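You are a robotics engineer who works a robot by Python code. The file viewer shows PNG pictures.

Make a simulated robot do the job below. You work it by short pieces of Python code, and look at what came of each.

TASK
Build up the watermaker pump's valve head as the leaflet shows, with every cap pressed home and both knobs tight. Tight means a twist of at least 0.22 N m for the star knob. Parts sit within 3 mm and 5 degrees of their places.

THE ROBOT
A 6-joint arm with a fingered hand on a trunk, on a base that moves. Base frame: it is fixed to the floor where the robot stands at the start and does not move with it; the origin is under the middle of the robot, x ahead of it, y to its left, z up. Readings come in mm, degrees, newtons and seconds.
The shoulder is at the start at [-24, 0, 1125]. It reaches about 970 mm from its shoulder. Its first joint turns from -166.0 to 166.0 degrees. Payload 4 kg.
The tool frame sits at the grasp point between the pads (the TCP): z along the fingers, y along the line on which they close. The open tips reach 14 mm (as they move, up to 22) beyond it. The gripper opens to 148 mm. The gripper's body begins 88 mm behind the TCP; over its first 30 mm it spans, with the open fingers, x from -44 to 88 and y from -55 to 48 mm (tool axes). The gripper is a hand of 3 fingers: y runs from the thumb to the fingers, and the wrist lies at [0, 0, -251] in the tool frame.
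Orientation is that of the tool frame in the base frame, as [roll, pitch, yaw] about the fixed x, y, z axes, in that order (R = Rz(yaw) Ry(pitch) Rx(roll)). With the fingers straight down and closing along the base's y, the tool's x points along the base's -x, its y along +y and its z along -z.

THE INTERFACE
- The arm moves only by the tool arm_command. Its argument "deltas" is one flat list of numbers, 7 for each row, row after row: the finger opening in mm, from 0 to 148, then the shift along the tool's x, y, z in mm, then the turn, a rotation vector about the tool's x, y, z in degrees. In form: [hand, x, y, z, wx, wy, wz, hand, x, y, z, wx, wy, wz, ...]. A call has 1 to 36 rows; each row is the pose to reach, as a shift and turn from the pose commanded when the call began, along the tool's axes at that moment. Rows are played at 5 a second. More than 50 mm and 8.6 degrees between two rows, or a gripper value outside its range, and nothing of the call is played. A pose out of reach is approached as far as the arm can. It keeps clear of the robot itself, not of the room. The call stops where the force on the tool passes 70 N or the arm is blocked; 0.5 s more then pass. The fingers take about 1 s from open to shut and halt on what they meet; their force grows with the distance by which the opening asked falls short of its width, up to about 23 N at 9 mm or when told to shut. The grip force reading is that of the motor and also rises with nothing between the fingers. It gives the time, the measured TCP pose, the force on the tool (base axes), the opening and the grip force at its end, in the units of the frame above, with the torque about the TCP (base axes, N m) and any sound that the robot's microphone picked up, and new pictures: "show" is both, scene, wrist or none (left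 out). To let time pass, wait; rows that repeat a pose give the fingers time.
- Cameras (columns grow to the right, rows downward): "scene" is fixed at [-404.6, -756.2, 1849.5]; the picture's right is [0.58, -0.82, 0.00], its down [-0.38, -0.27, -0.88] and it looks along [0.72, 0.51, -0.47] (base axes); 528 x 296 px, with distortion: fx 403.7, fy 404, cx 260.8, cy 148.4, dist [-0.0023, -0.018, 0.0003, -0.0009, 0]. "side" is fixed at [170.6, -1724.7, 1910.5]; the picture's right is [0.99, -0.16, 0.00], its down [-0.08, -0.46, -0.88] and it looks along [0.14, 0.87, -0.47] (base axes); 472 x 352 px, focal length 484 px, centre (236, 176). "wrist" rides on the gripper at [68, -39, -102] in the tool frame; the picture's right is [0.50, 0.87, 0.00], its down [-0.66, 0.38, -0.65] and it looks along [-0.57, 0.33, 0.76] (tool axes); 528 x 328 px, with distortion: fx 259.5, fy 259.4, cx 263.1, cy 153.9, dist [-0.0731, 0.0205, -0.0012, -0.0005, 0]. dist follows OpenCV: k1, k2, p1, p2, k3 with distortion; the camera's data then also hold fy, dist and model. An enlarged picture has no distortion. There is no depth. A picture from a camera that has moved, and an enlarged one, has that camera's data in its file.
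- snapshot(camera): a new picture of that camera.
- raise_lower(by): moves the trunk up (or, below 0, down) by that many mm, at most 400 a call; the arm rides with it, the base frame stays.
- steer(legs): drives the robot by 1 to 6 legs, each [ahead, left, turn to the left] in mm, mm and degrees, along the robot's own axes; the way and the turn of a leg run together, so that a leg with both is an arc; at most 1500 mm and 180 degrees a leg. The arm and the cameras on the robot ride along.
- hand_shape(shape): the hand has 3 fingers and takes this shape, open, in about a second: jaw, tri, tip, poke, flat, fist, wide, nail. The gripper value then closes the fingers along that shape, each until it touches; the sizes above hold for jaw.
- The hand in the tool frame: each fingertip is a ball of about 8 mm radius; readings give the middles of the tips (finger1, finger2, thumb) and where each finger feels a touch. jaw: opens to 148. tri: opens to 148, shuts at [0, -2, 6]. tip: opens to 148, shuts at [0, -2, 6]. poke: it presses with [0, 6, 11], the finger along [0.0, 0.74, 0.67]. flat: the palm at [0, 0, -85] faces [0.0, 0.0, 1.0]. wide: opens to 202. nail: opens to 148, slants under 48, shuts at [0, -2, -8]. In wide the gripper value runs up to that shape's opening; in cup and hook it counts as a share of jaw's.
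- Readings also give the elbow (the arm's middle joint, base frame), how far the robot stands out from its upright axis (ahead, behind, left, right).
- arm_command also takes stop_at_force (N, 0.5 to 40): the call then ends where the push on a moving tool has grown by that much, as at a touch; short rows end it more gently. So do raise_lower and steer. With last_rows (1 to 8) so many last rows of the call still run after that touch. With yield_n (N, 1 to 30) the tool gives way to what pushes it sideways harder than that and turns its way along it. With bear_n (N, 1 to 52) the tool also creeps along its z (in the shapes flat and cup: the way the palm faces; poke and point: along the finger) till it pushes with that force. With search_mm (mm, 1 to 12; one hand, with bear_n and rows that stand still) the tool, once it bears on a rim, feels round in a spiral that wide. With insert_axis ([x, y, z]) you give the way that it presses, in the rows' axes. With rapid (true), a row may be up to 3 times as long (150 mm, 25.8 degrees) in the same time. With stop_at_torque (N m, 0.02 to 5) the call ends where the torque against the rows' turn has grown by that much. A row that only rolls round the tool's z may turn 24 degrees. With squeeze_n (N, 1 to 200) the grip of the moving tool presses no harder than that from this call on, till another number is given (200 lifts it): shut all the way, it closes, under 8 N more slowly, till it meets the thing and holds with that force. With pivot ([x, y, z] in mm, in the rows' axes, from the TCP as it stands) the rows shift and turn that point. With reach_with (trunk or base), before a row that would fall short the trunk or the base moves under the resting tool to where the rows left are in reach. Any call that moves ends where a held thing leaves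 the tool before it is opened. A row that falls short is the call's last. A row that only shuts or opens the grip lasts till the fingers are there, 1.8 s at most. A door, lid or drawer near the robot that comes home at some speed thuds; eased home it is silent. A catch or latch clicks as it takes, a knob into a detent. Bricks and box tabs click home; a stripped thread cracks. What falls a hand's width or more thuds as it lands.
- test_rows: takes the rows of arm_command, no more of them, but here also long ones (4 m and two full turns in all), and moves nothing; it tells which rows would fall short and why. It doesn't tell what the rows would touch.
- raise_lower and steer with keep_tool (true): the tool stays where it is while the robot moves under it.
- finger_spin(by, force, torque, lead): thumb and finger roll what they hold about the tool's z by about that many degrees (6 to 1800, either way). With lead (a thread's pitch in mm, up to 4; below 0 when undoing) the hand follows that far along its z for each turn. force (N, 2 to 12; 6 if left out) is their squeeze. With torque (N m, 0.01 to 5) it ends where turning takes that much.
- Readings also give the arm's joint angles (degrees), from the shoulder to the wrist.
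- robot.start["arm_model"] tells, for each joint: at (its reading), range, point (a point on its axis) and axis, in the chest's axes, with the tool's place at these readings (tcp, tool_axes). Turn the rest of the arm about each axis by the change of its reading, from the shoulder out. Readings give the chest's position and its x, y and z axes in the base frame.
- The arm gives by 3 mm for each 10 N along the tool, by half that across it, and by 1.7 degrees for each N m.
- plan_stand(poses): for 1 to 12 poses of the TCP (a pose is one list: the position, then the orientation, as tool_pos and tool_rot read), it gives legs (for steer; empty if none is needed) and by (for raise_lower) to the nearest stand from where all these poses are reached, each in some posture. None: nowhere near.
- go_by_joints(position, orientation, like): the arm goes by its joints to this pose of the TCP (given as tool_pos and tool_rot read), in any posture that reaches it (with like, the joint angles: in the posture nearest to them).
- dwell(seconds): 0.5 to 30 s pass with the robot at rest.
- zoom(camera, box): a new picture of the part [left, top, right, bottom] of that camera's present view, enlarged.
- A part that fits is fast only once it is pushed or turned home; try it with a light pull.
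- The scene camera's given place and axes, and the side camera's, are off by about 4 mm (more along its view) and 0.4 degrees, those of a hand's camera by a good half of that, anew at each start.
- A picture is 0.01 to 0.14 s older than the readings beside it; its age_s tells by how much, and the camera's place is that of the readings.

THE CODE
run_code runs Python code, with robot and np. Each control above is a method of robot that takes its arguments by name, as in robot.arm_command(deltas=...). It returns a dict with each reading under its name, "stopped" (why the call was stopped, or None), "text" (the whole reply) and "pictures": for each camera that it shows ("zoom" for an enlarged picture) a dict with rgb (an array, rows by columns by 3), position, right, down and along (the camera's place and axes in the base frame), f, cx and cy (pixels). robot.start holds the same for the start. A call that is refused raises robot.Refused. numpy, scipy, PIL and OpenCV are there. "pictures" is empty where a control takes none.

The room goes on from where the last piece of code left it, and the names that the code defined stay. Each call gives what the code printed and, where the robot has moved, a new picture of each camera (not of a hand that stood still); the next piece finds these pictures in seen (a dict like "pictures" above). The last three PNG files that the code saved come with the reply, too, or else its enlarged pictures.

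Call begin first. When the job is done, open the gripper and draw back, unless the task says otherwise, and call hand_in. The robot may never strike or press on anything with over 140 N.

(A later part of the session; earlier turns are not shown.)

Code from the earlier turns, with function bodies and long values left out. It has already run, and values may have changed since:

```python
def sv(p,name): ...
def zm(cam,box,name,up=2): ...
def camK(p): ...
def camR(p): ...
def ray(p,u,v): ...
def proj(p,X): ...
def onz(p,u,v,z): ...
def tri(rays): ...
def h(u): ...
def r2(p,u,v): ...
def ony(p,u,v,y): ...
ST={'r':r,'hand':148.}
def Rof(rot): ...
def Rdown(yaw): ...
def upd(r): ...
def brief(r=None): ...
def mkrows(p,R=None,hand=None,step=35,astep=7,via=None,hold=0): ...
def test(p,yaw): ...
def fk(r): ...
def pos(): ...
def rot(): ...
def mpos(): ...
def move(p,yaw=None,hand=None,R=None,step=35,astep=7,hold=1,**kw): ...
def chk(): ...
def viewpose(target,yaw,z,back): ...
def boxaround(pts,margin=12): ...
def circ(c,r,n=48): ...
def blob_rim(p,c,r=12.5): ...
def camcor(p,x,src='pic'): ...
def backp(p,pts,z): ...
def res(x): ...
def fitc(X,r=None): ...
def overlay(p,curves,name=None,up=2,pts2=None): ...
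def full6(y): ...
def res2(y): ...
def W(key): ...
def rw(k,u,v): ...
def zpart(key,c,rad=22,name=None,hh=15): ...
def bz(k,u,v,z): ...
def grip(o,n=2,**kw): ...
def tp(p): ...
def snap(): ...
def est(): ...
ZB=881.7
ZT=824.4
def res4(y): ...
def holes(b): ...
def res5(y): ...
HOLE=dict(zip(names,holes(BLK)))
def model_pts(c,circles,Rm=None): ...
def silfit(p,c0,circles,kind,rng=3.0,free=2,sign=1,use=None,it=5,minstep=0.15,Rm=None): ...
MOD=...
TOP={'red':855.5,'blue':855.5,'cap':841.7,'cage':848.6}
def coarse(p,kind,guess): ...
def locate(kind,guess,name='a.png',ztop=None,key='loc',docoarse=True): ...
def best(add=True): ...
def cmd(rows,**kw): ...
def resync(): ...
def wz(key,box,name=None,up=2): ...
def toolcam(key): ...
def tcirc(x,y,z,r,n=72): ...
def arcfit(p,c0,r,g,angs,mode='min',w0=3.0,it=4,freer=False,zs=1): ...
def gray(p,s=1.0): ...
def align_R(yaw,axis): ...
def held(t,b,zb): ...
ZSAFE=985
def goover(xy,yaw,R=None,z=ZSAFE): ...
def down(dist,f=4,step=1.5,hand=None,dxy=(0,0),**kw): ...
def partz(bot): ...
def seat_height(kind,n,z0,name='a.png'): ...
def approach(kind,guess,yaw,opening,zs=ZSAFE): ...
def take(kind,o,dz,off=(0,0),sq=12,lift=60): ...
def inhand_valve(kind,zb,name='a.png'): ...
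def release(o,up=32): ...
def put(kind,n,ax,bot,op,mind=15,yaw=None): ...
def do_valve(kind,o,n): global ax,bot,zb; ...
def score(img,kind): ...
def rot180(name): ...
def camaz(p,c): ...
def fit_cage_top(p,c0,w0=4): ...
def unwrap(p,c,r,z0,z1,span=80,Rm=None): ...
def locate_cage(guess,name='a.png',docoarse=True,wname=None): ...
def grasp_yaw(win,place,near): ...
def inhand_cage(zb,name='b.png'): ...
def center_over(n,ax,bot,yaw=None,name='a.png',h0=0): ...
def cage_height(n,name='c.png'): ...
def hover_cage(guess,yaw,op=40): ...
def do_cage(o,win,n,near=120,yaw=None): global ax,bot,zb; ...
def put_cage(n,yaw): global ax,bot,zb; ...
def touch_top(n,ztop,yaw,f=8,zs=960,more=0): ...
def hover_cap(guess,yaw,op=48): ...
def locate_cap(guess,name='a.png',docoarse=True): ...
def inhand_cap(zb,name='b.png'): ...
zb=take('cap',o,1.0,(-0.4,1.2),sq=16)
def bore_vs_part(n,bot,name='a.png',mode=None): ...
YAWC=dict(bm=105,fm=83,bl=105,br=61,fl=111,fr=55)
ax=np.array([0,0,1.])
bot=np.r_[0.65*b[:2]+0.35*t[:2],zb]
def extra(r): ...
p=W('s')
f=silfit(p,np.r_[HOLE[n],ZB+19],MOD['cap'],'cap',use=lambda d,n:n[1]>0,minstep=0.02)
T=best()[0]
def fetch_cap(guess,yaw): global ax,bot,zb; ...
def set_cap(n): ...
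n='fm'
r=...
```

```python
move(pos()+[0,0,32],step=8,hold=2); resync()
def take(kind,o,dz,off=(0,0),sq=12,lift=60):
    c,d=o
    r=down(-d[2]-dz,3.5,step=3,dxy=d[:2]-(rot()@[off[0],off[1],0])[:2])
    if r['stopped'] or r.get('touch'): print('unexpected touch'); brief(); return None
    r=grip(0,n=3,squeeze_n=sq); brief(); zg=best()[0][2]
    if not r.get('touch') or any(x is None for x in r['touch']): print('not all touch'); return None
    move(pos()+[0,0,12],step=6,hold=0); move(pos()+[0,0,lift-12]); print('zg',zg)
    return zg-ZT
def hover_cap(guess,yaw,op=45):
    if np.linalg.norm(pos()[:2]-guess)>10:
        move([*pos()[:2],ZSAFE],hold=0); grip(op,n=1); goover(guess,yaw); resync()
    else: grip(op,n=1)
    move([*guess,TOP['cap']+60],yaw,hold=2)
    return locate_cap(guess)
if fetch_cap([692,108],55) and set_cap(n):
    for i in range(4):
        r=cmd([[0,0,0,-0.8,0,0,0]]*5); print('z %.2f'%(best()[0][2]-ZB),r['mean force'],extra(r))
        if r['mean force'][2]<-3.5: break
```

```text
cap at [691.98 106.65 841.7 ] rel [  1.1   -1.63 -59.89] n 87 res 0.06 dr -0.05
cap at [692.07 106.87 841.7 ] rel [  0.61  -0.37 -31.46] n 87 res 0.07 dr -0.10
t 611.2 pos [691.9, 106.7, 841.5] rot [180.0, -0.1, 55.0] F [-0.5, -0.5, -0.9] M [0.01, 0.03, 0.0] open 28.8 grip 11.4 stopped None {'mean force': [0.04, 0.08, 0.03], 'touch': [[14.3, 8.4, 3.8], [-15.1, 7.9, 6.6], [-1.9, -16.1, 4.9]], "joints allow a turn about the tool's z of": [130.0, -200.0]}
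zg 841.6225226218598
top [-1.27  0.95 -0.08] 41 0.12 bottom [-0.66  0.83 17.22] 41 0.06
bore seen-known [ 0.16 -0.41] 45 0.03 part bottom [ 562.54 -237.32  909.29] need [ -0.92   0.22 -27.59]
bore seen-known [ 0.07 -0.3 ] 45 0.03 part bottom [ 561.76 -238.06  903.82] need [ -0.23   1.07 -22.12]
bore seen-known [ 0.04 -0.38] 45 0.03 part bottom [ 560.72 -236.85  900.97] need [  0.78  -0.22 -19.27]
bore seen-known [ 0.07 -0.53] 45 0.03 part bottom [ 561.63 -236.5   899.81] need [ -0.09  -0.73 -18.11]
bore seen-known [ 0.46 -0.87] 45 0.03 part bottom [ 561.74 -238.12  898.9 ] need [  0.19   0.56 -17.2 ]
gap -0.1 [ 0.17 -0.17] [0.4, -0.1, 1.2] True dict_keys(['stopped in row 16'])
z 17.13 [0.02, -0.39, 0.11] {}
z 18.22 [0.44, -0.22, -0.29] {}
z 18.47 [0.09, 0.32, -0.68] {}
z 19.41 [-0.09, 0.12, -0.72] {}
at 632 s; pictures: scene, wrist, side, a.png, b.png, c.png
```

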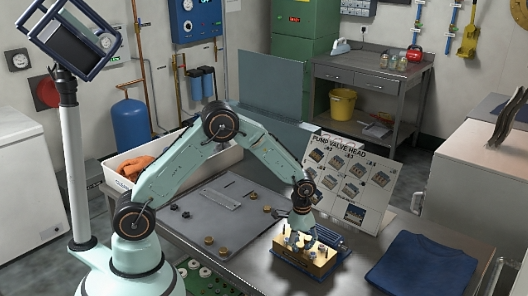

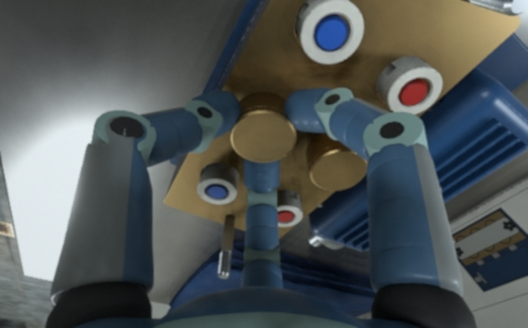

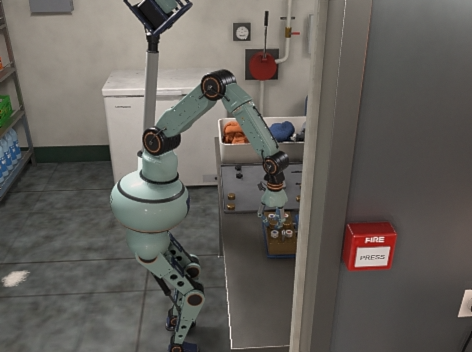

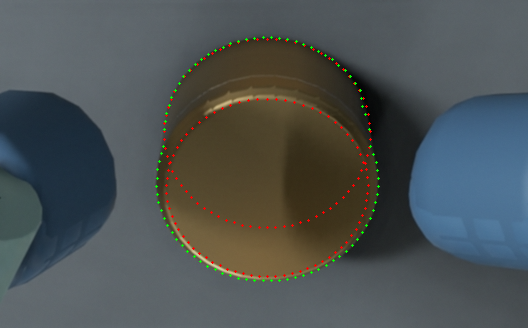

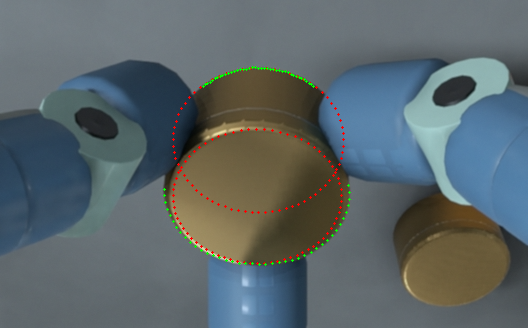

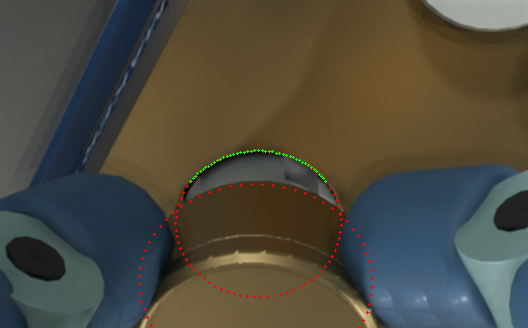

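```python
def press_cap(n,fmax=38):
    grip(4,n=2,squeeze_n=200)
    T=best()[0]; move(pos()+[*(HOLE[n]-T[:2]),ZB+19.4+15+4-T[2]],hold=2)
    r=down(8,4,step=1.0); p0=pos()
    if not r['stopped']: print('no touch?'); return False
    z0=best()[0][2]-ZB; tot=0; out=[]
    for i in range(10):
        r=cmd([[4,0,0,1.3,0,0,0]]+[[4,0,0,2.6,0,0,0]]*4); tot+=2.6; out.append(round(r['mean force'][2]))
        if extra(r): print(extra(r))
        if r['mean force'][2]>fmax: break
    grip(4,n=3); z1=best()[0][2]-ZB
    print(n,'pressed',out,'top %.1f -> %.1f'%(z0-14.9,z1-14.9))
    move(pos()+[0,0,tot+4],step=5,hold=2); resync(); move(pos()+[0,0,6]); return True
def pull_cap(n):
    grip(43,n=2)
    T=best()[0]; r=down(T[2]-ZB-19.5,4,step=3,dxy=HOLE[n]-T[:2]-(rot()@[-0.4,1.2,0])[:2])
    if r['stopped']: print('blocked'); brief(); return False
    r=grip(0,n=3,squeeze_n=16); F0=r['mean force'][2]; up=0; ok=False
    for i in range(5):
        r=cmd([[0,0,0,-0.7,0,0,0]]*5); up+=0.7
        if r['mean force'][2]<-3.2: ok=True; break
    print(n,'pull',F0,r['mean force'],'up',up,'FAST' if ok else 'LOOSE')
    cmd([[0,0,0,up,0,0,0]]*2); release(42); return ok
r=down(5,4,step=1); print(partz(bot)[2]-ZB); release(42,up=30)
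press_cap(n) and pull_cap(n)
```

```text
-0.28674266989844455
fm pressed [5, 12, 17, 21, 28, 33, 37, 42] top 19.5 -> 16.7
STOPPED: stopped in row 8: the held thing left the tool; the commanded pose is now the measured one
fm pull 0.06 [-1.26, 0.48, -3.77] up 2.0999999999999996 FAST
at 667 s; pictures: scene, wrist, side
```

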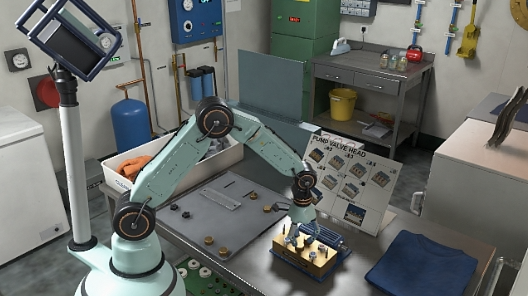

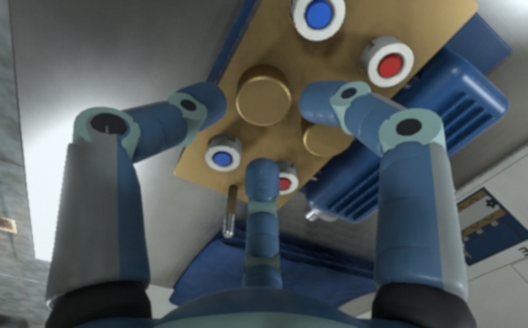

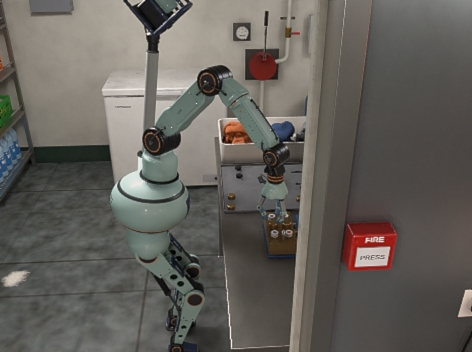

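```python
def light_top(xy,ztop,yaw,zs=None,label=''):
    if zs: goover(xy,yaw,z=zs); resync()
    move([*xy,ztop+15+6],yaw,hold=2)
    r=down(12,3,step=1.0); zz=[]
    for i in range(2):
        r=cmd([[ST['hand'],0,0,0.8,0,0,0]]*5); zz.append(best()[0][2]-ZB-14.9)
    print(label,'top',np.array(zz),'tips',[t[2] for t in r['fingertips']],r['opening'],'F',r['mean force'])
    move(pos()+[0,0,10],hold=1); return np.mean(zz)
grip(4,n=2,squeeze_n=200)
light_top(HOLE['fm'],ZB+19.4,83,label='fm')
light_top(HOLE['bm'],ZB+19.4,83,zs=930,label='bm')
light_top((HOLE['bm']+HOLE['fm']+HOLE['bl']+HOLE['fl'])/4,ZB+1,83,zs=930,label='block')
move([*pos()[:2],985]); zm('side',[268,205,302,238],'b.png')
```

```text
fm top [19.39 19.18] tips [6.1, 5.4, 5.7] 3.9 F [-0.5, -0.99, 4.59]
bm top [19.59 19.54] tips [6.3, 5.4, 5.7] 5.1 F [-1.79, -1.09, 4.9]
block top [7.28 7.66] tips [6.6, 5.4, 5.7] 3.7 F [-1.81, 7.39, 6.82]
at 691 s; pictures: scene, wrist, side, b.png
```

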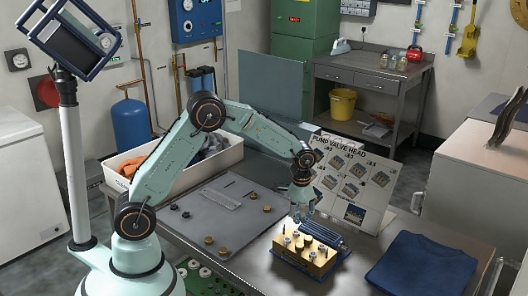

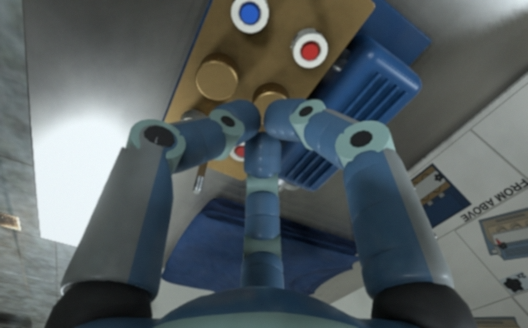

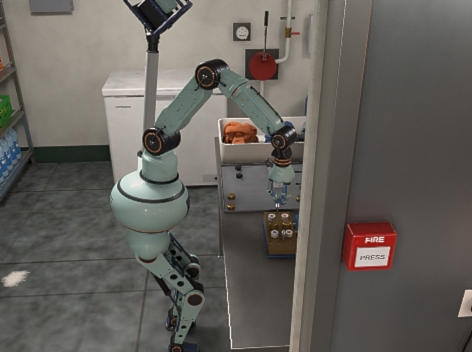

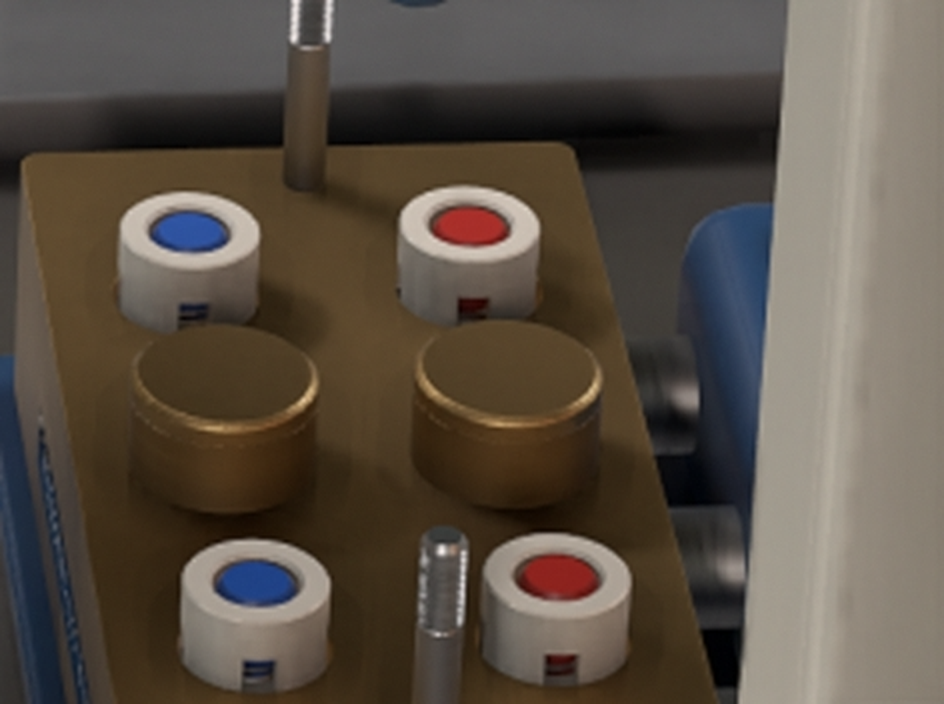

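```python
def finish_cap(n):
    release(42,up=30)
    return press_cap(n,32) and pull_cap(n)
n='bl'
print(fetch_cap([746,29],110) and set_cap(n) and finish_cap(n))
```

```text
cap at [747.34  28.6  841.7 ] rel [  0.78  -0.57 -60.72] n 88 res 0.08 dr -0.01
cap at [747.    29.03 841.7 ] rel [  0.49   0.6  -31.23] n 89 res 0.10 dr -0.06
t 701.2 pos [746.2, 29.7, 841.2] rot [179.8, -0.4, 110.3] F [-0.1, 0.8, 0.4] M [-0.01, 0.0, 0.02] open 28.6 grip 10.8 stopped None {'mean force': [0.07, -0.14, 0.25], 'touch': [[13.9, 8.3, 4.2], [-14.2, 7.4, 4.8], [1.3, -16.6, 5.2]], "joints allow a turn about the tool's z of": [200.0, -140.0]}
zg 841.8108095789711
top [-0.86  2.17  0.11] 41 0.11 bottom [-0.21  1.77 17.41] 41 0.03
bore seen-known [-0.65  0.13] 45 0.03 part bottom [ 620.57 -189.32  909.1 ] need [ -1.18   1.83 -27.4 ]
bore seen-known [-0.55  0.76] 45 0.03 part bottom [ 619.91 -187.51  904.15] need [ -0.42   0.66 -22.45]
bore seen-known [-0.44  1.1 ] 45 0.03 part bottom [ 620.83 -186.59  901.05] need [ -1.22   0.08 -19.35]
bore seen-known [-0.35  0.54] 45 0.03 part bottom [ 619.47 -186.82  900.15] need [  0.22  -0.26 -18.45]
gap -0.8 [-1.13  0.89] [1.2, -0.5, 1.0] True dict_keys(['stopped in row 17'])
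bl pressed [7, 12, 19, 26, 31, 37] top 20.5 -> 18.6
bl pull 0.08 [0.05, 0.03, -0.62] up 3.5 LOOSE
False
at 752 s; pictures: scene, wrist, side, a.png, b.png, c.png
```

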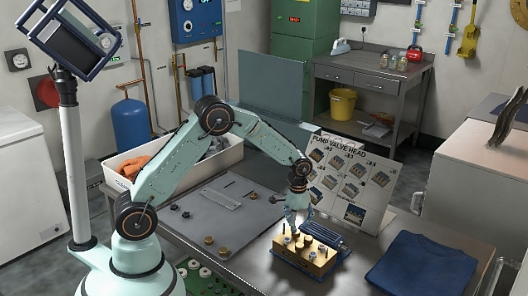

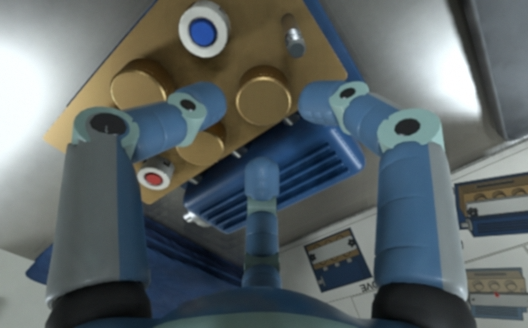

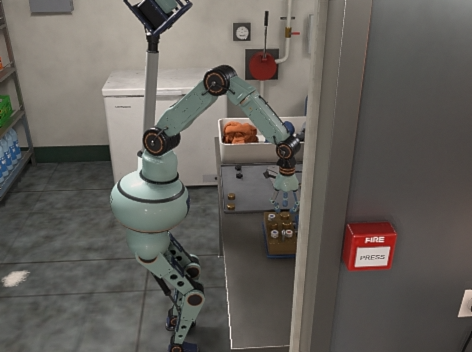

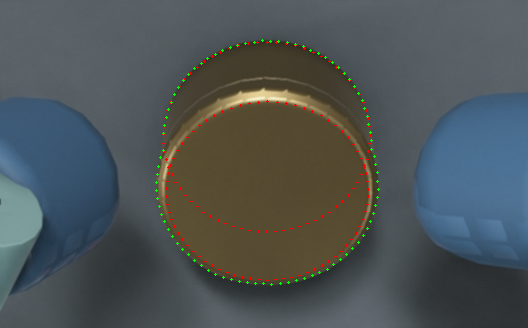

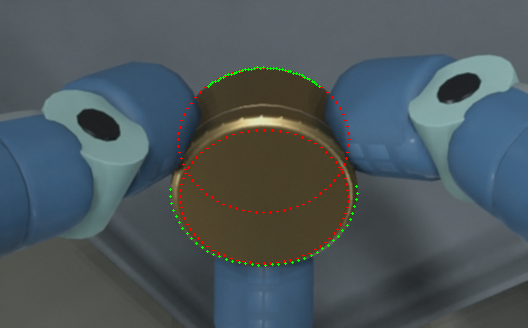

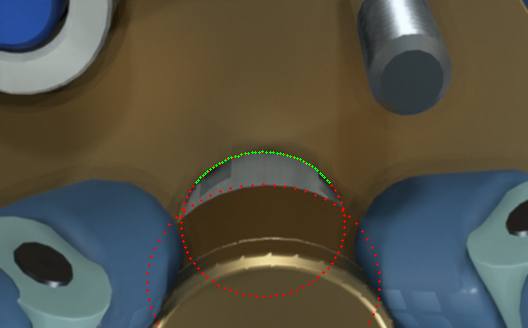

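```python
print(press_cap(n,44) and pull_cap(n))
zm('side',[268,205,302,238],'b.png')
```

```text
bl pressed [5, 13, 19, 25, 27, 32, 38, 44] top 19.4 -> 17.9
STOPPED: stopped in row 8: the held thing left the tool; the commanded pose is now the measured one
bl pull 0.13 [-2.04, 2.53, -3.65] up 2.8 FAST
True
at 782 s; pictures: scene, wrist, side, b.png
```

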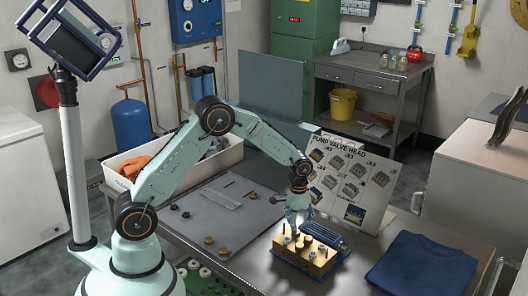

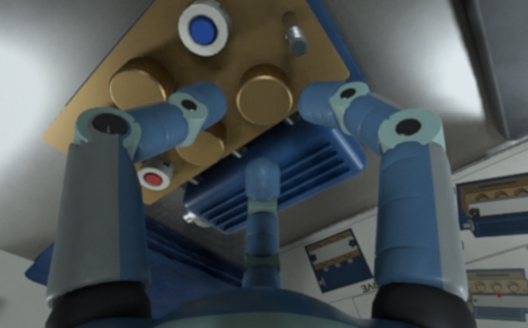

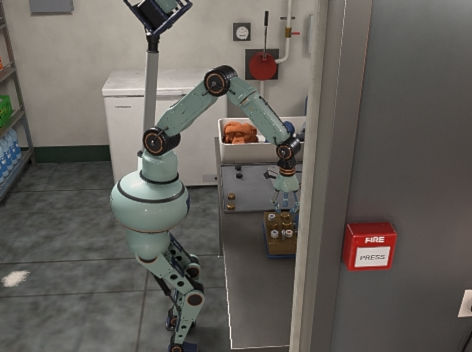

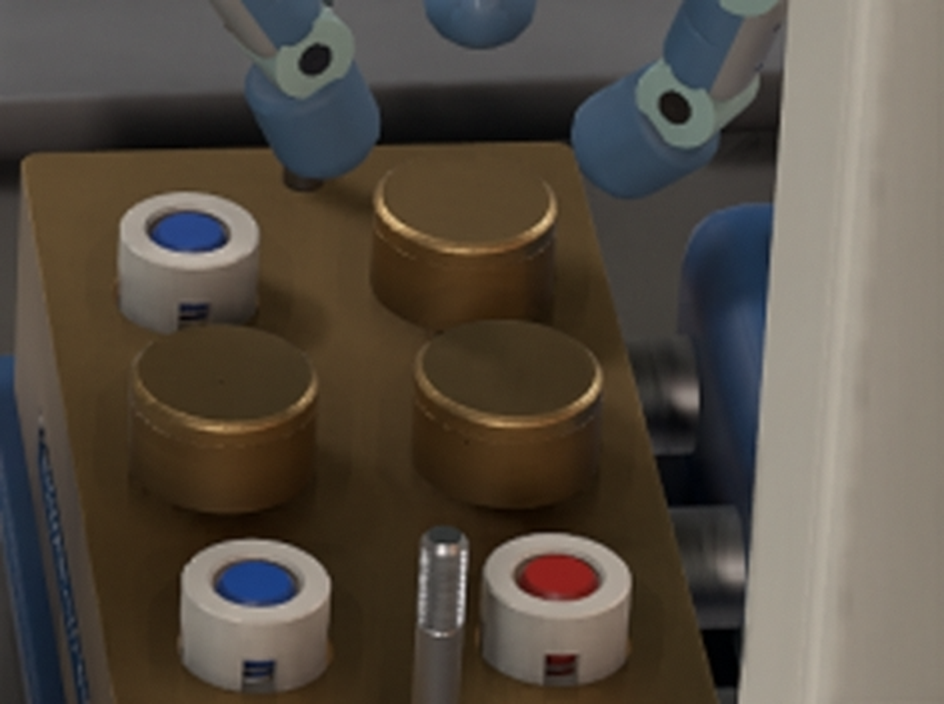

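```python
def pull_cap(n,lim=6):
    grip(43,n=2)
    T=best()[0]; r=down(T[2]-ZB-20.0,4,step=3,dxy=HOLE[n]-T[:2]-(rot()@[-0.4,1.2,0])[:2])
    if r['stopped']: print('blocked'); brief(); return False
    r=grip(0,n=3,squeeze_n=16); tr=[(round(fk(r)[0][2]-ZB,1),r['mean force'])]; up=0; ok=False
    for i in range(7):
        r=cmd([[0,0,0,-0.7,0,0,0]]*5); up+=0.7; tr.append((round(fk(r)[0][2]-ZB,1),r['mean force']))
        if r['mean force'][2]<-lim: ok=True; break
    print(n,'FAST' if ok else 'LOOSE',[(float(a),b) for a,b in tr])
    cmd([[0,0,0,up,0,0,0]]*2); release(42); return ok
pull_cap('bl')
```

```text
bl LOOSE [(18.3, [-0.52, -0.07, -0.28]), (18.3, [-2.81, -1.73, -3.82]), (20.8, [0.16, -0.52, -0.57]), (21.7, [0.5, -0.66, -0.63]), (22.2, [-0.1, -0.31, -0.59]), (23.3, [0.04, 0.01, -0.66]), (24.2, [0.06, 0.15, -0.56]), (25.1, [-0.16, -0.02, -0.76])]
at 799 s; pictures: scene, wrist, side
```

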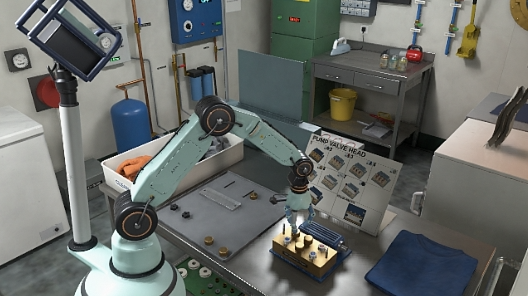

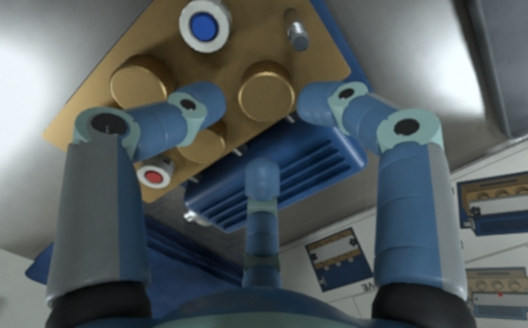

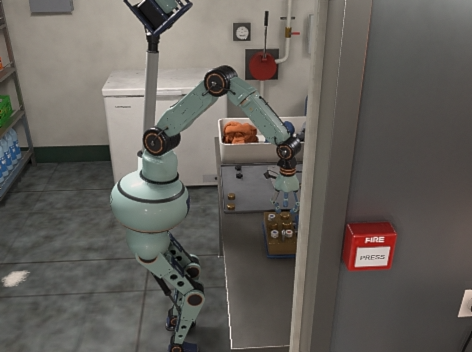

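```python
grip(43,n=2)
T=best()[0]; r=down(T[2]-ZB-20.5,4,step=3,dxy=HOLE[n]-T[:2]-(rot()@[-0.4,1.2,0])[:2]); print(r['stopped'])
r=grip(0,n=3,squeeze_n=22); brief()
def step(dz,n=4):
    r=cmd([[0,0,0,dz,0,0,0]]*n); return r
def pulltrace(nmax=8,st=0.5):
    tr=[]
    for i in range(nmax):
        r=step(-st); tr.append('%.1f:%s'%(fk(r)[0][2]-ZB,np.round(r['mean force'],1).tolist()))
        if extra(r): print(extra(r))
    print('  pull',' '.join(tr))
def pushto(F,st=0.8):
    tr=[]; tot=0; tc=0
    for i in range(25):
        r=step(st); f=r['mean force'][2]; tr.append('%.1f:%.1f'%(fk(r)[0][2]-ZB,f))
        if extra(r): print(extra(r))
        if f>F: break
    print('  push',' '.join(tr),r['mean force'])
    for i in range(25):
        r=step(-1.0 if f>5 else -0.5,3); f=r['mean force'][2]
        if f<1.5: break
pulltrace(6)
for F in (3,8):
    print(F); pushto(F); pulltrace(7)
```

```text
None
t 803.3 pos [621.5, -185.9, 900.9] rot [-180.0, 0.2, 104.7] F [-0.1, -0.3, -0.5] M [-0.01, 0.04, 0.03] open 31.1 grip 22.5 stopped None {'mean force': [0.02, -0.24, 0.03], 'touch': [[13.8, 7.8, 3.8], [-13.3, 7.3, 4.3], [0.2, -18.2, 3.3]], "joints allow a turn about the tool's z of": [220.0, -120.0]}
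  pull 21.7:[0.1, 0.1, 0.1] 22.2:[-0.3, 0.2, 0.1] 23.1:[0.1, -0.0, -0.2] 23.1:[0.2, -0.1, -0.8] 23.1:[0.1, -0.0, -0.6] 23.1:[-0.2, 0.0, -0.3]
3
  push 23.1:-0.9 22.6:-0.4 20.6:-0.4 19.7:-0.8 18.8:-0.8 18.4:-0.8 18.5:-0.4 18.0:1.6 17.6:3.0 17.2:5.1 [-0.49, -0.64, 5.14]
  pull 17.5:[0.2, 0.1, 0.4] 18.4:[-0.0, -0.2, -0.7] 19.3:[0.0, -0.0, -0.8] 19.3:[0.3, 0.1, -0.8] 20.7:[-0.3, -0.4, -0.8] 20.7:[0.1, -0.2, -0.7] 20.7:[0.1, 0.2, -0.6]
8
{'heard': 'snap'}
  push 20.7:-0.9 19.8:-0.8 18.9:-0.4 18.0:1.3 17.1:2.8 17.6:4.8 17.7:5.8 17.2:7.3 17.2:7.0 15.5:9.8 [-0.83, -3.82, 9.85]
  pull 16.1:[-1.0, -4.0, 0.4] 16.1:[-0.8, -4.2, 0.4] 16.5:[-0.4, -4.0, -1.8] 16.5:[-0.4, -3.8, -1.9] 17.4:[-0.2, -4.4, -4.3] 17.4:[-0.2, -4.0, -4.0] 17.0:[-1.0, -2.6, -6.1]
at 855 s; pictures: scene, wrist, side
```

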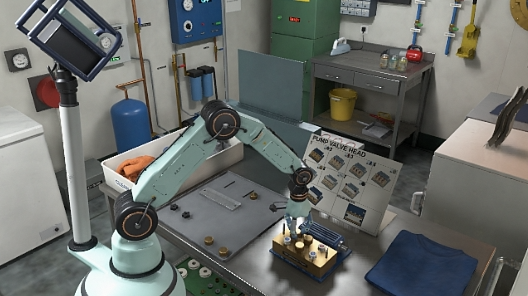

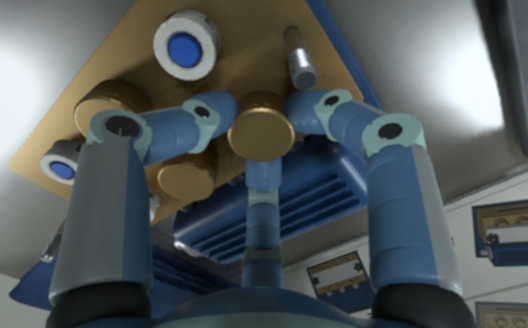

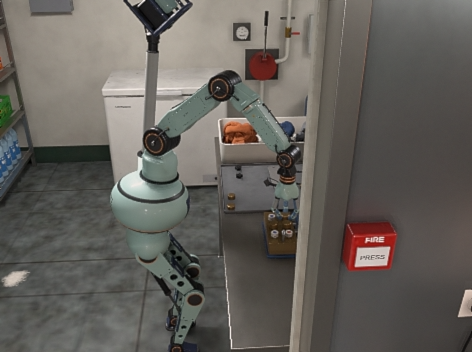

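```python
_cmd1=cmd
SND=[]
def cmd(rows,**kw):
    r=_cmd1(rows,**kw)
    if r.get('heard'): print('   HEARD',r['heard'],'t',r['time_s'],'F',r['ft_force']); SND.append((r['time_s'],r['heard']))
    return r
r=step(2.4,5); print(r['mean force']); release(42)
zm('side',[268,205,302,238],'a.png')
def regrip(n,sq=22):
    goover(HOLE[n],YAWC[n],z=945 if abs(HOLE[n][1]-pos()[1])<70 else 985); resync(); move([*HOLE[n],ZB+50],YAWC[n],hold=2); grip(43,n=1)
    T=best()[0]; r=down(T[2]-ZB-19.5,4,step=3,dxy=HOLE[n]-T[:2]-(rot()@[-0.2,0.6,0])[:2]); 
    if r['stopped']: print('blocked'); brief(); return False
    r=grip(0,n=4,squeeze_n=sq); print(n,'gripped',r['mean force'],r['opening']); return True
def pulltest(lim=6,st=0.5,nmax=10):
    tr=[]; up=0
    for i in range(nmax):
        r=step(-st); up+=st; tr.append('%.1f:%s'%(fk(r)[0][2]-ZB,np.round(r['mean force'],1).tolist()))
        if r['mean force'][2]<-lim: break
    print('  pull',' '.join(tr)); ok=r['mean force'][2]<-lim
    step(up,3); return ok
move([*pos()[:2],960])
if regrip('bm'): print(pulltest())
```

```text
[-0.46, -4.06, -1.84]
blocked
t 865.4 pos [611.1, -244.3, 904.9] rot [179.8, -0.1, 105.1] F [-0.1, -1.5, 0.1] M [0.03, -0.01, -0.03] open 43.0 grip 0.2 stopped stopped in row 11: the force on the tool changed by as much as was asked; the commanded pose now lies on the row's line, as far along as the tool got {'touch': [[36.0, 19.2, 4.6], None, None], "joints allow a turn about the tool's z of": [230.0, -110.0], 'stopped in row 11': "the force on the tool changed by as much as was asked; the commanded pose now lies on the row's line, as far along as the tool got"}
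at 865 s; pictures: scene, wrist, side, a.png
```

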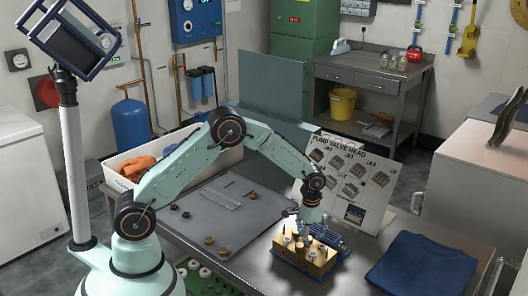

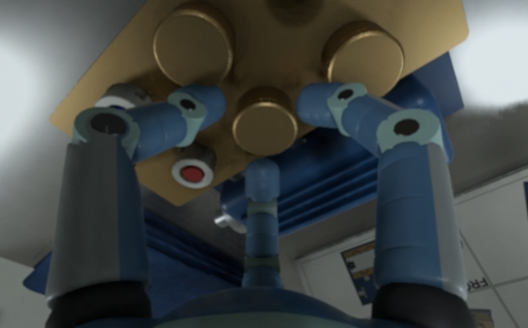

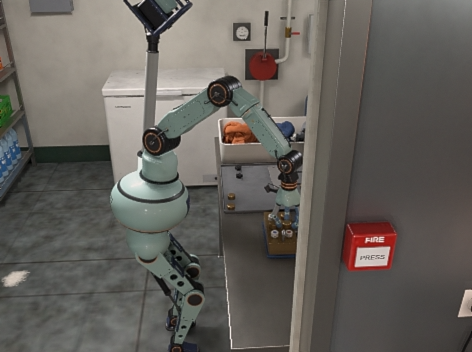

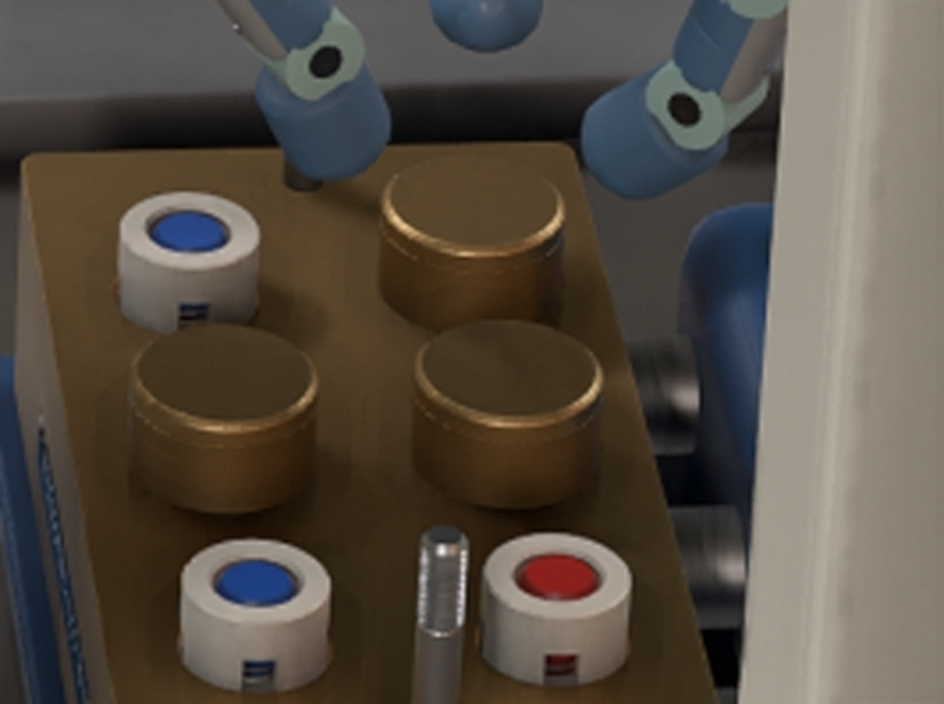

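```python
move(pos()+[0,0,30],step=10); YAWC['bm']=143
if regrip('bm'): print(pulltest())
```

```text
bm gripped [-0.74, -0.33, 0.09] 27.7
   HEARD pop t 878.8 F [0.2, 0.0, 0.2]
  pull 17.7:[-2.2, 0.2, 0.3] 18.2:[-1.4, 0.4, 0.2] 18.1:[-2.7, -0.4, -0.6] 21.2:[-0.5, -0.3, -0.2] 21.1:[0.4, 0.1, -0.6] 22.1:[-0.3, 0.3, -0.5] 21.7:[-0.2, -0.0, -0.5] 22.2:[-0.2, 0.0, -0.7] 22.2:[0.1, 0.3, -0.6] 23.2:[-0.2, 0.0, -0.3]
False
at 885 s; pictures: scene, wrist, side
```

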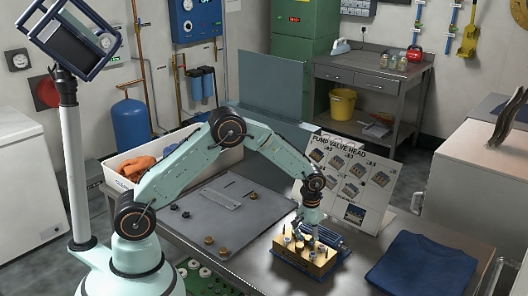

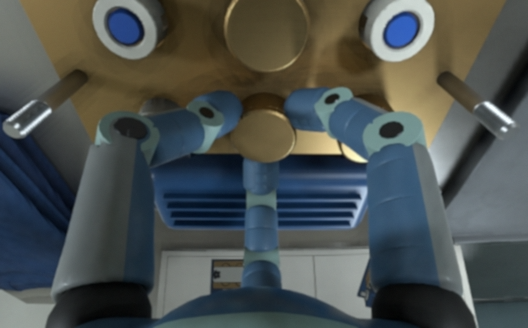

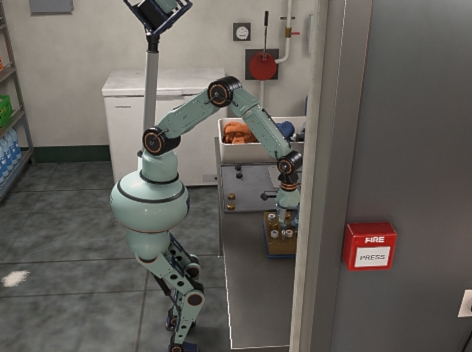

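```python
def push_home(fmax=20,st=0.8):
    n0=len(SND); tr=[]; 
    for i in range(25):
        r=step(st,4); f=r['mean force'][2]; tr.append(round(f,1))
        if any('snap' in s for t_,s in SND[n0:]) or f>fmax: break
    r=step(0.8,4); f=r['mean force'][2]; tr.append(round(f,1))
    print('  push',tr,SND[n0:])
    r=step(-max(0,(f-4)*0.33),3)
    r=grip(42,n=3); move(pos()+[0,0,12],step=4,hold=0); resync(); move(pos()+[0,0,20],hold=1)
    return len(SND)>n0 and 'snap' in SND[-1][1]
print(push_home())
zm('side',[268,205,302,238],'a.png')
```

```text
HEARD snap t 890.8 F [1.5, -0.3, 6.1]
  push [0.8, 0.8, 1.8, 2.4, 4.3, 6.2, 7.0] [(890.8, 'snap')]
True
at 897 s; pictures: scene, wrist, side, a.png
```

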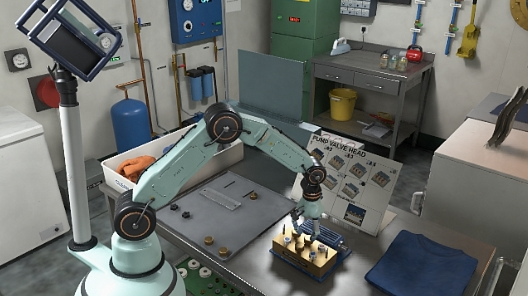

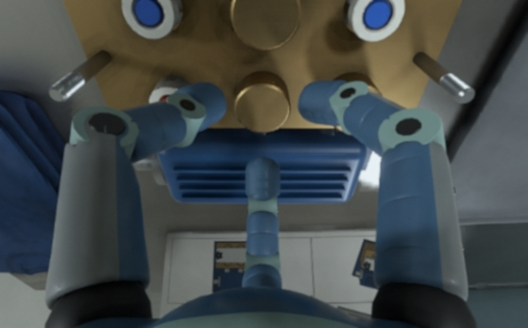

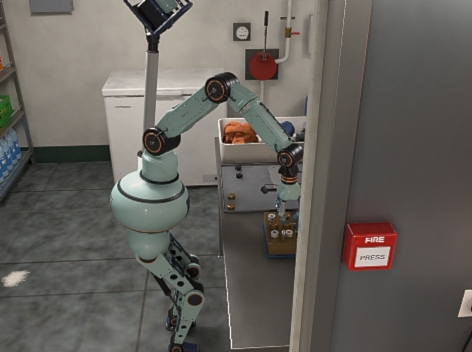

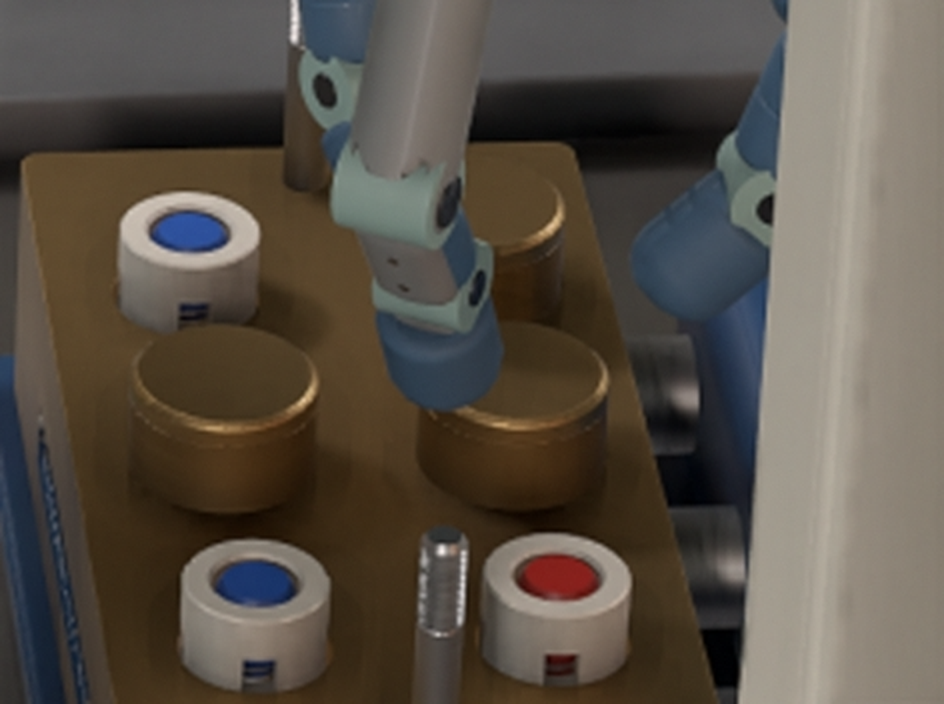

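```python
n='br'
print(fetch_cap([792,132],54) and set_cap(n) and push_home())
```

```text
cap at [792.49 132.22 841.7 ] rel [ -1.13  -0.28 -58.96] n 87 res 0.07 dr -0.04
cap at [792.15 132.48 841.7 ] rel [  1.34   0.67 -29.25] n 86 res 0.08 dr -0.02
t 907.5 pos [791.8, 132.5, 844.0] rot [-179.7, -0.1, 54.2] F [-0.1, -0.3, 0.0] M [-0.03, -0.02, 0.0] open 32.1 grip 11.2 stopped None {'mean force': [0.21, 0.01, 0.11], 'touch': [[14.3, 7.6, 4.5], [-13.5, 8.0, 4.3], [0.8, -17.0, 5.1]], "joints allow a turn about the tool's z of": [130.0, -210.0]}
zg 843.4077785045947
top [-1.21  1.35  1.71] 41 0.08 bottom [-0.1   1.13 19.01] 41 0.07
bore seen-known [ 0.42 -0.13] 45 0.03 part bottom [ 605.75 -298.92  908.87] need [  0.74   0.05 -27.17]
bore seen-known [ 0.26 -0.01] 45 0.03 part bottom [ 606.62 -299.29  904.49] need [ -0.29   0.54 -22.79]
bore seen-known [0.52 0.23] 45 0.03 part bottom [ 606.58 -298.66  900.61] need [  0.02   0.15 -18.91]
gap -2.0 [ 1.62 -0.09] [1.3, -0.1, 1.8] False dict_keys([])
   HEARD snap t 924.7 F [-1.7, -3.6, 7.0]
  push [2.6, 4.4, 4.5, 6.6, 8.4] [(924.7, 'snap')]
True
at 931 s; pictures: scene, wrist, side, a.png, b.png, c.png
```

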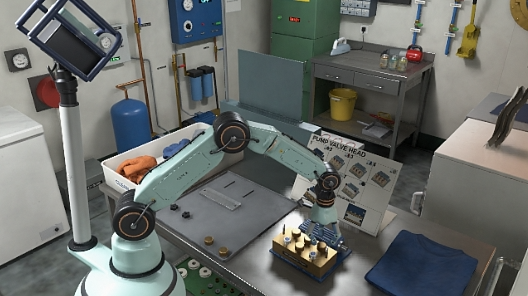

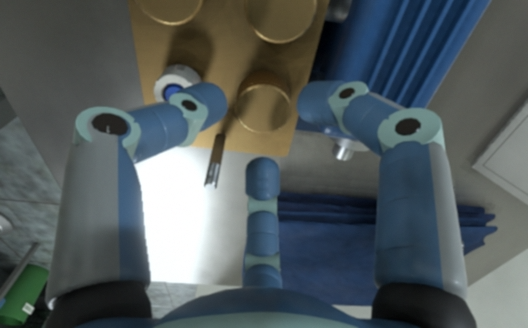

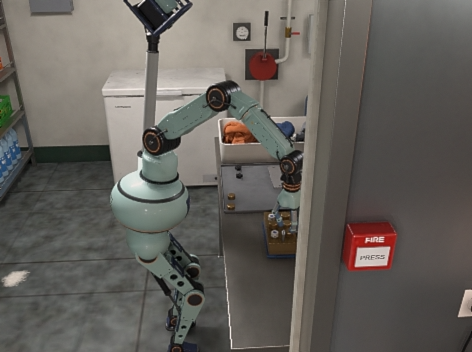

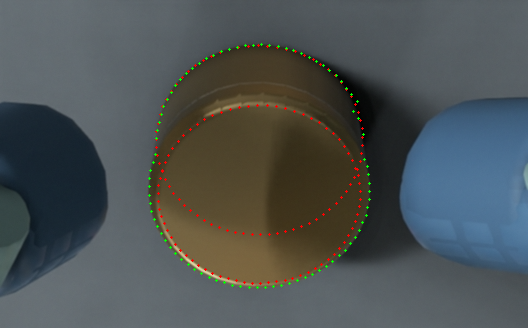

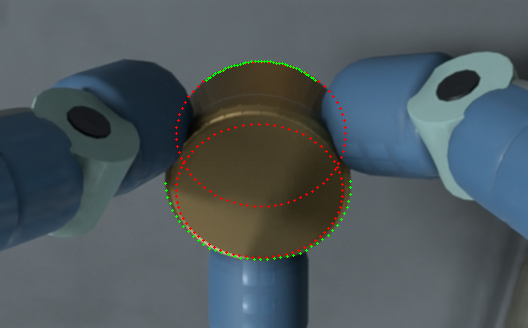

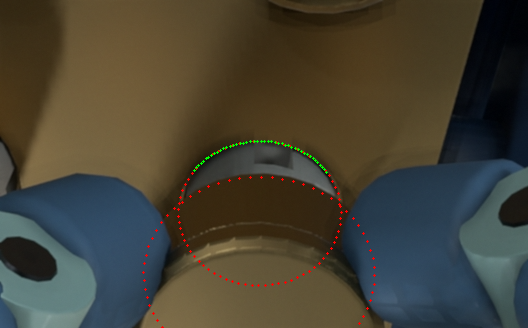

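```python
move([*pos()[:2],985],hold=0); grip(45,n=1); goover([460,60],143); resync()
print(test([453,95,842],143)); print(test([439,10,842],143)); print(test([439,10,900],143))
move([460,55,930],143,hold=2); wz('k',None,'a.png')
```

```text
every row is in reach
fingertips at the last pose, as now bent (base frame): [[441.0, 123.0, 836.0], [484.0, 91.0, 835.0], [434.0, 70.0, 836.0]]
every row is in reach
fingertips at the last pose, as now bent (base frame): [[427.0, 38.0, 836.0], [470.0, 6.0, 835.0], [420.0, -15.0, 836.0]]
every row is in reach
fingertips at the last pose, as now bent (base frame): [[427.0, 38.0, 894.0], [470.0, 6.0, 893.0], [420.0, -15.0, 894.0]]
at 936 s; pictures: scene, wrist, side, a.png
```

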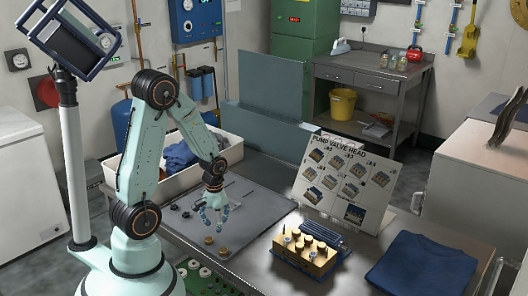

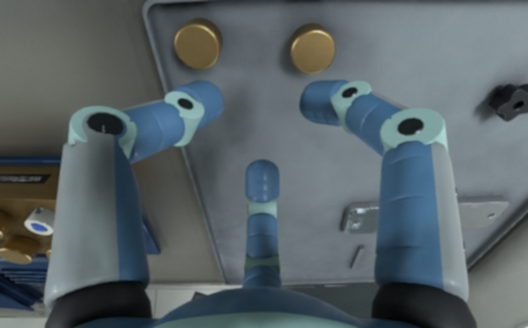

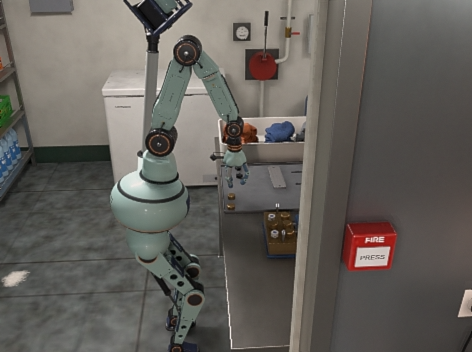

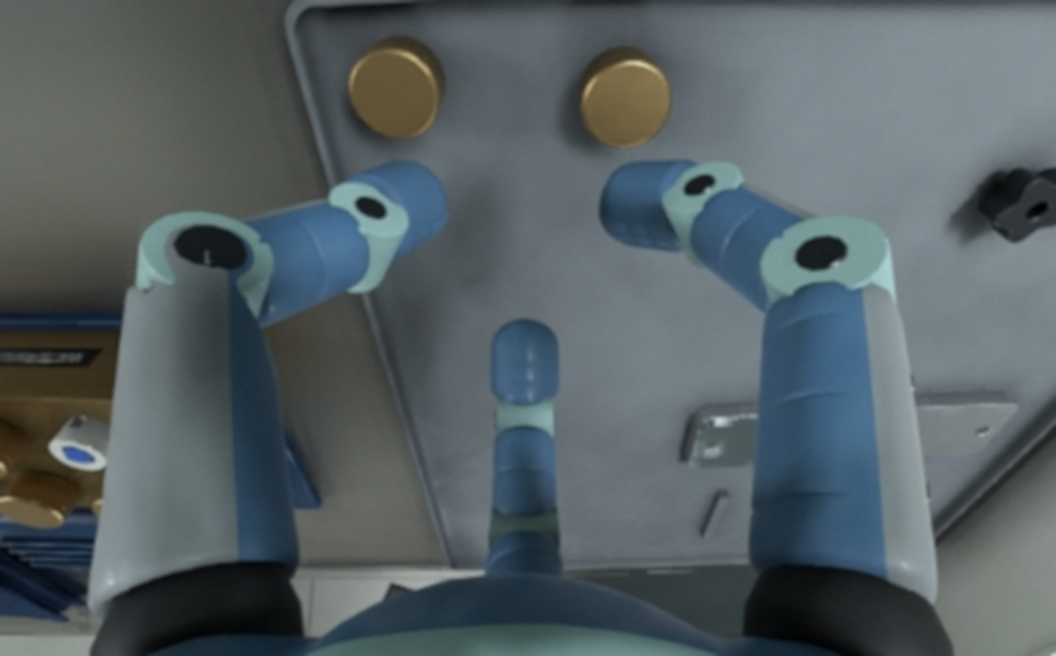

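```python
cA=bz('k',394,92,841.7); cB=bz('k',626,103,841.7); print(cA,cB)
for z in (830,835): print('right rim inner',[bz('k',u,v,z)[:2] for u,v in [(297,40),(318,110),(340,175)]],'front rim inner',[bz('k',u,v,z)[:2] for u,v in [(330,8),(400,4)]])
n='fl'
move([*cB[:2],930]); 
print(fetch_cap(cB[:2],143) and set_cap(n) and push_home())
```

```text
[437.44  11.97 841.7 ] [452.32  95.77 841.7 ]
right rim inner [array([417.31, -21.53]), array([443.28, -23.35]), array([471.52, -24.35])] front rim inner [array([408.94,  -5.72]), array([411.29,  19.24])]
right rim inner [array([416.46, -19.37]), array([441.79, -21.14]), array([469.34, -22.12])] front rim inner [array([408.29,  -3.94]), array([410.58,  20.41])]
cap at [453.06  95.28 841.7 ] rel [  1.78  -0.31 -59.63] n 88 res 0.06 dr 0.03
cap at [453.77  96.2  841.7 ] rel [ -0.39   0.82 -31.39] n 90 res 0.05 dr -0.02
t 943.2 pos [452.3, 96.0, 841.5] rot [-180.0, -0.3, 142.8] F [0.8, -0.4, 0.2] M [0.02, 0.0, 0.0] open 29.5 grip 10.5 stopped None {'mean force': [-0.05, 0.01, 0.03], 'touch': [[14.0, 8.8, 5.2], [-13.5, 8.2, 5.7], [1.1, -17.3, 5.5]], "joints allow a turn about the tool's z of": [240.0, -120.0]}
zg 842.1185643286482
top [-1.67  1.32  0.42] 41 0.09 bottom [-0.88  0.87 17.72] 41 0.04
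bore seen-known [-0.41  0.39] 45 0.03 part bottom [ 569.42 -179.08  908.71] need [ -1.39  -1.65 -27.01]
bore seen-known [ 0.07 -0.2 ] 45 0.04 part bottom [ 569.2  -180.33  904.56] need [ -0.69  -1.   -22.86]
bore seen-known [-0.01 -0.29] 45 0.03 part bottom [ 568.49 -181.26  900.9 ] need [ -0.06  -0.17 -19.2 ]
gap -1.2 [-0.02  0.51] [-0.3, -0.3, 0.3] False dict_keys([])
   HEARD snap t 960.5 F [1.0, -1.9, 9.2]
  push [2.5, 5.0, 7.2, 7.2, 9.9, 12.1] [(960.5, 'snap')]
True
at 966 s; pictures: scene, wrist, side, a.png, b.png, c.png
```

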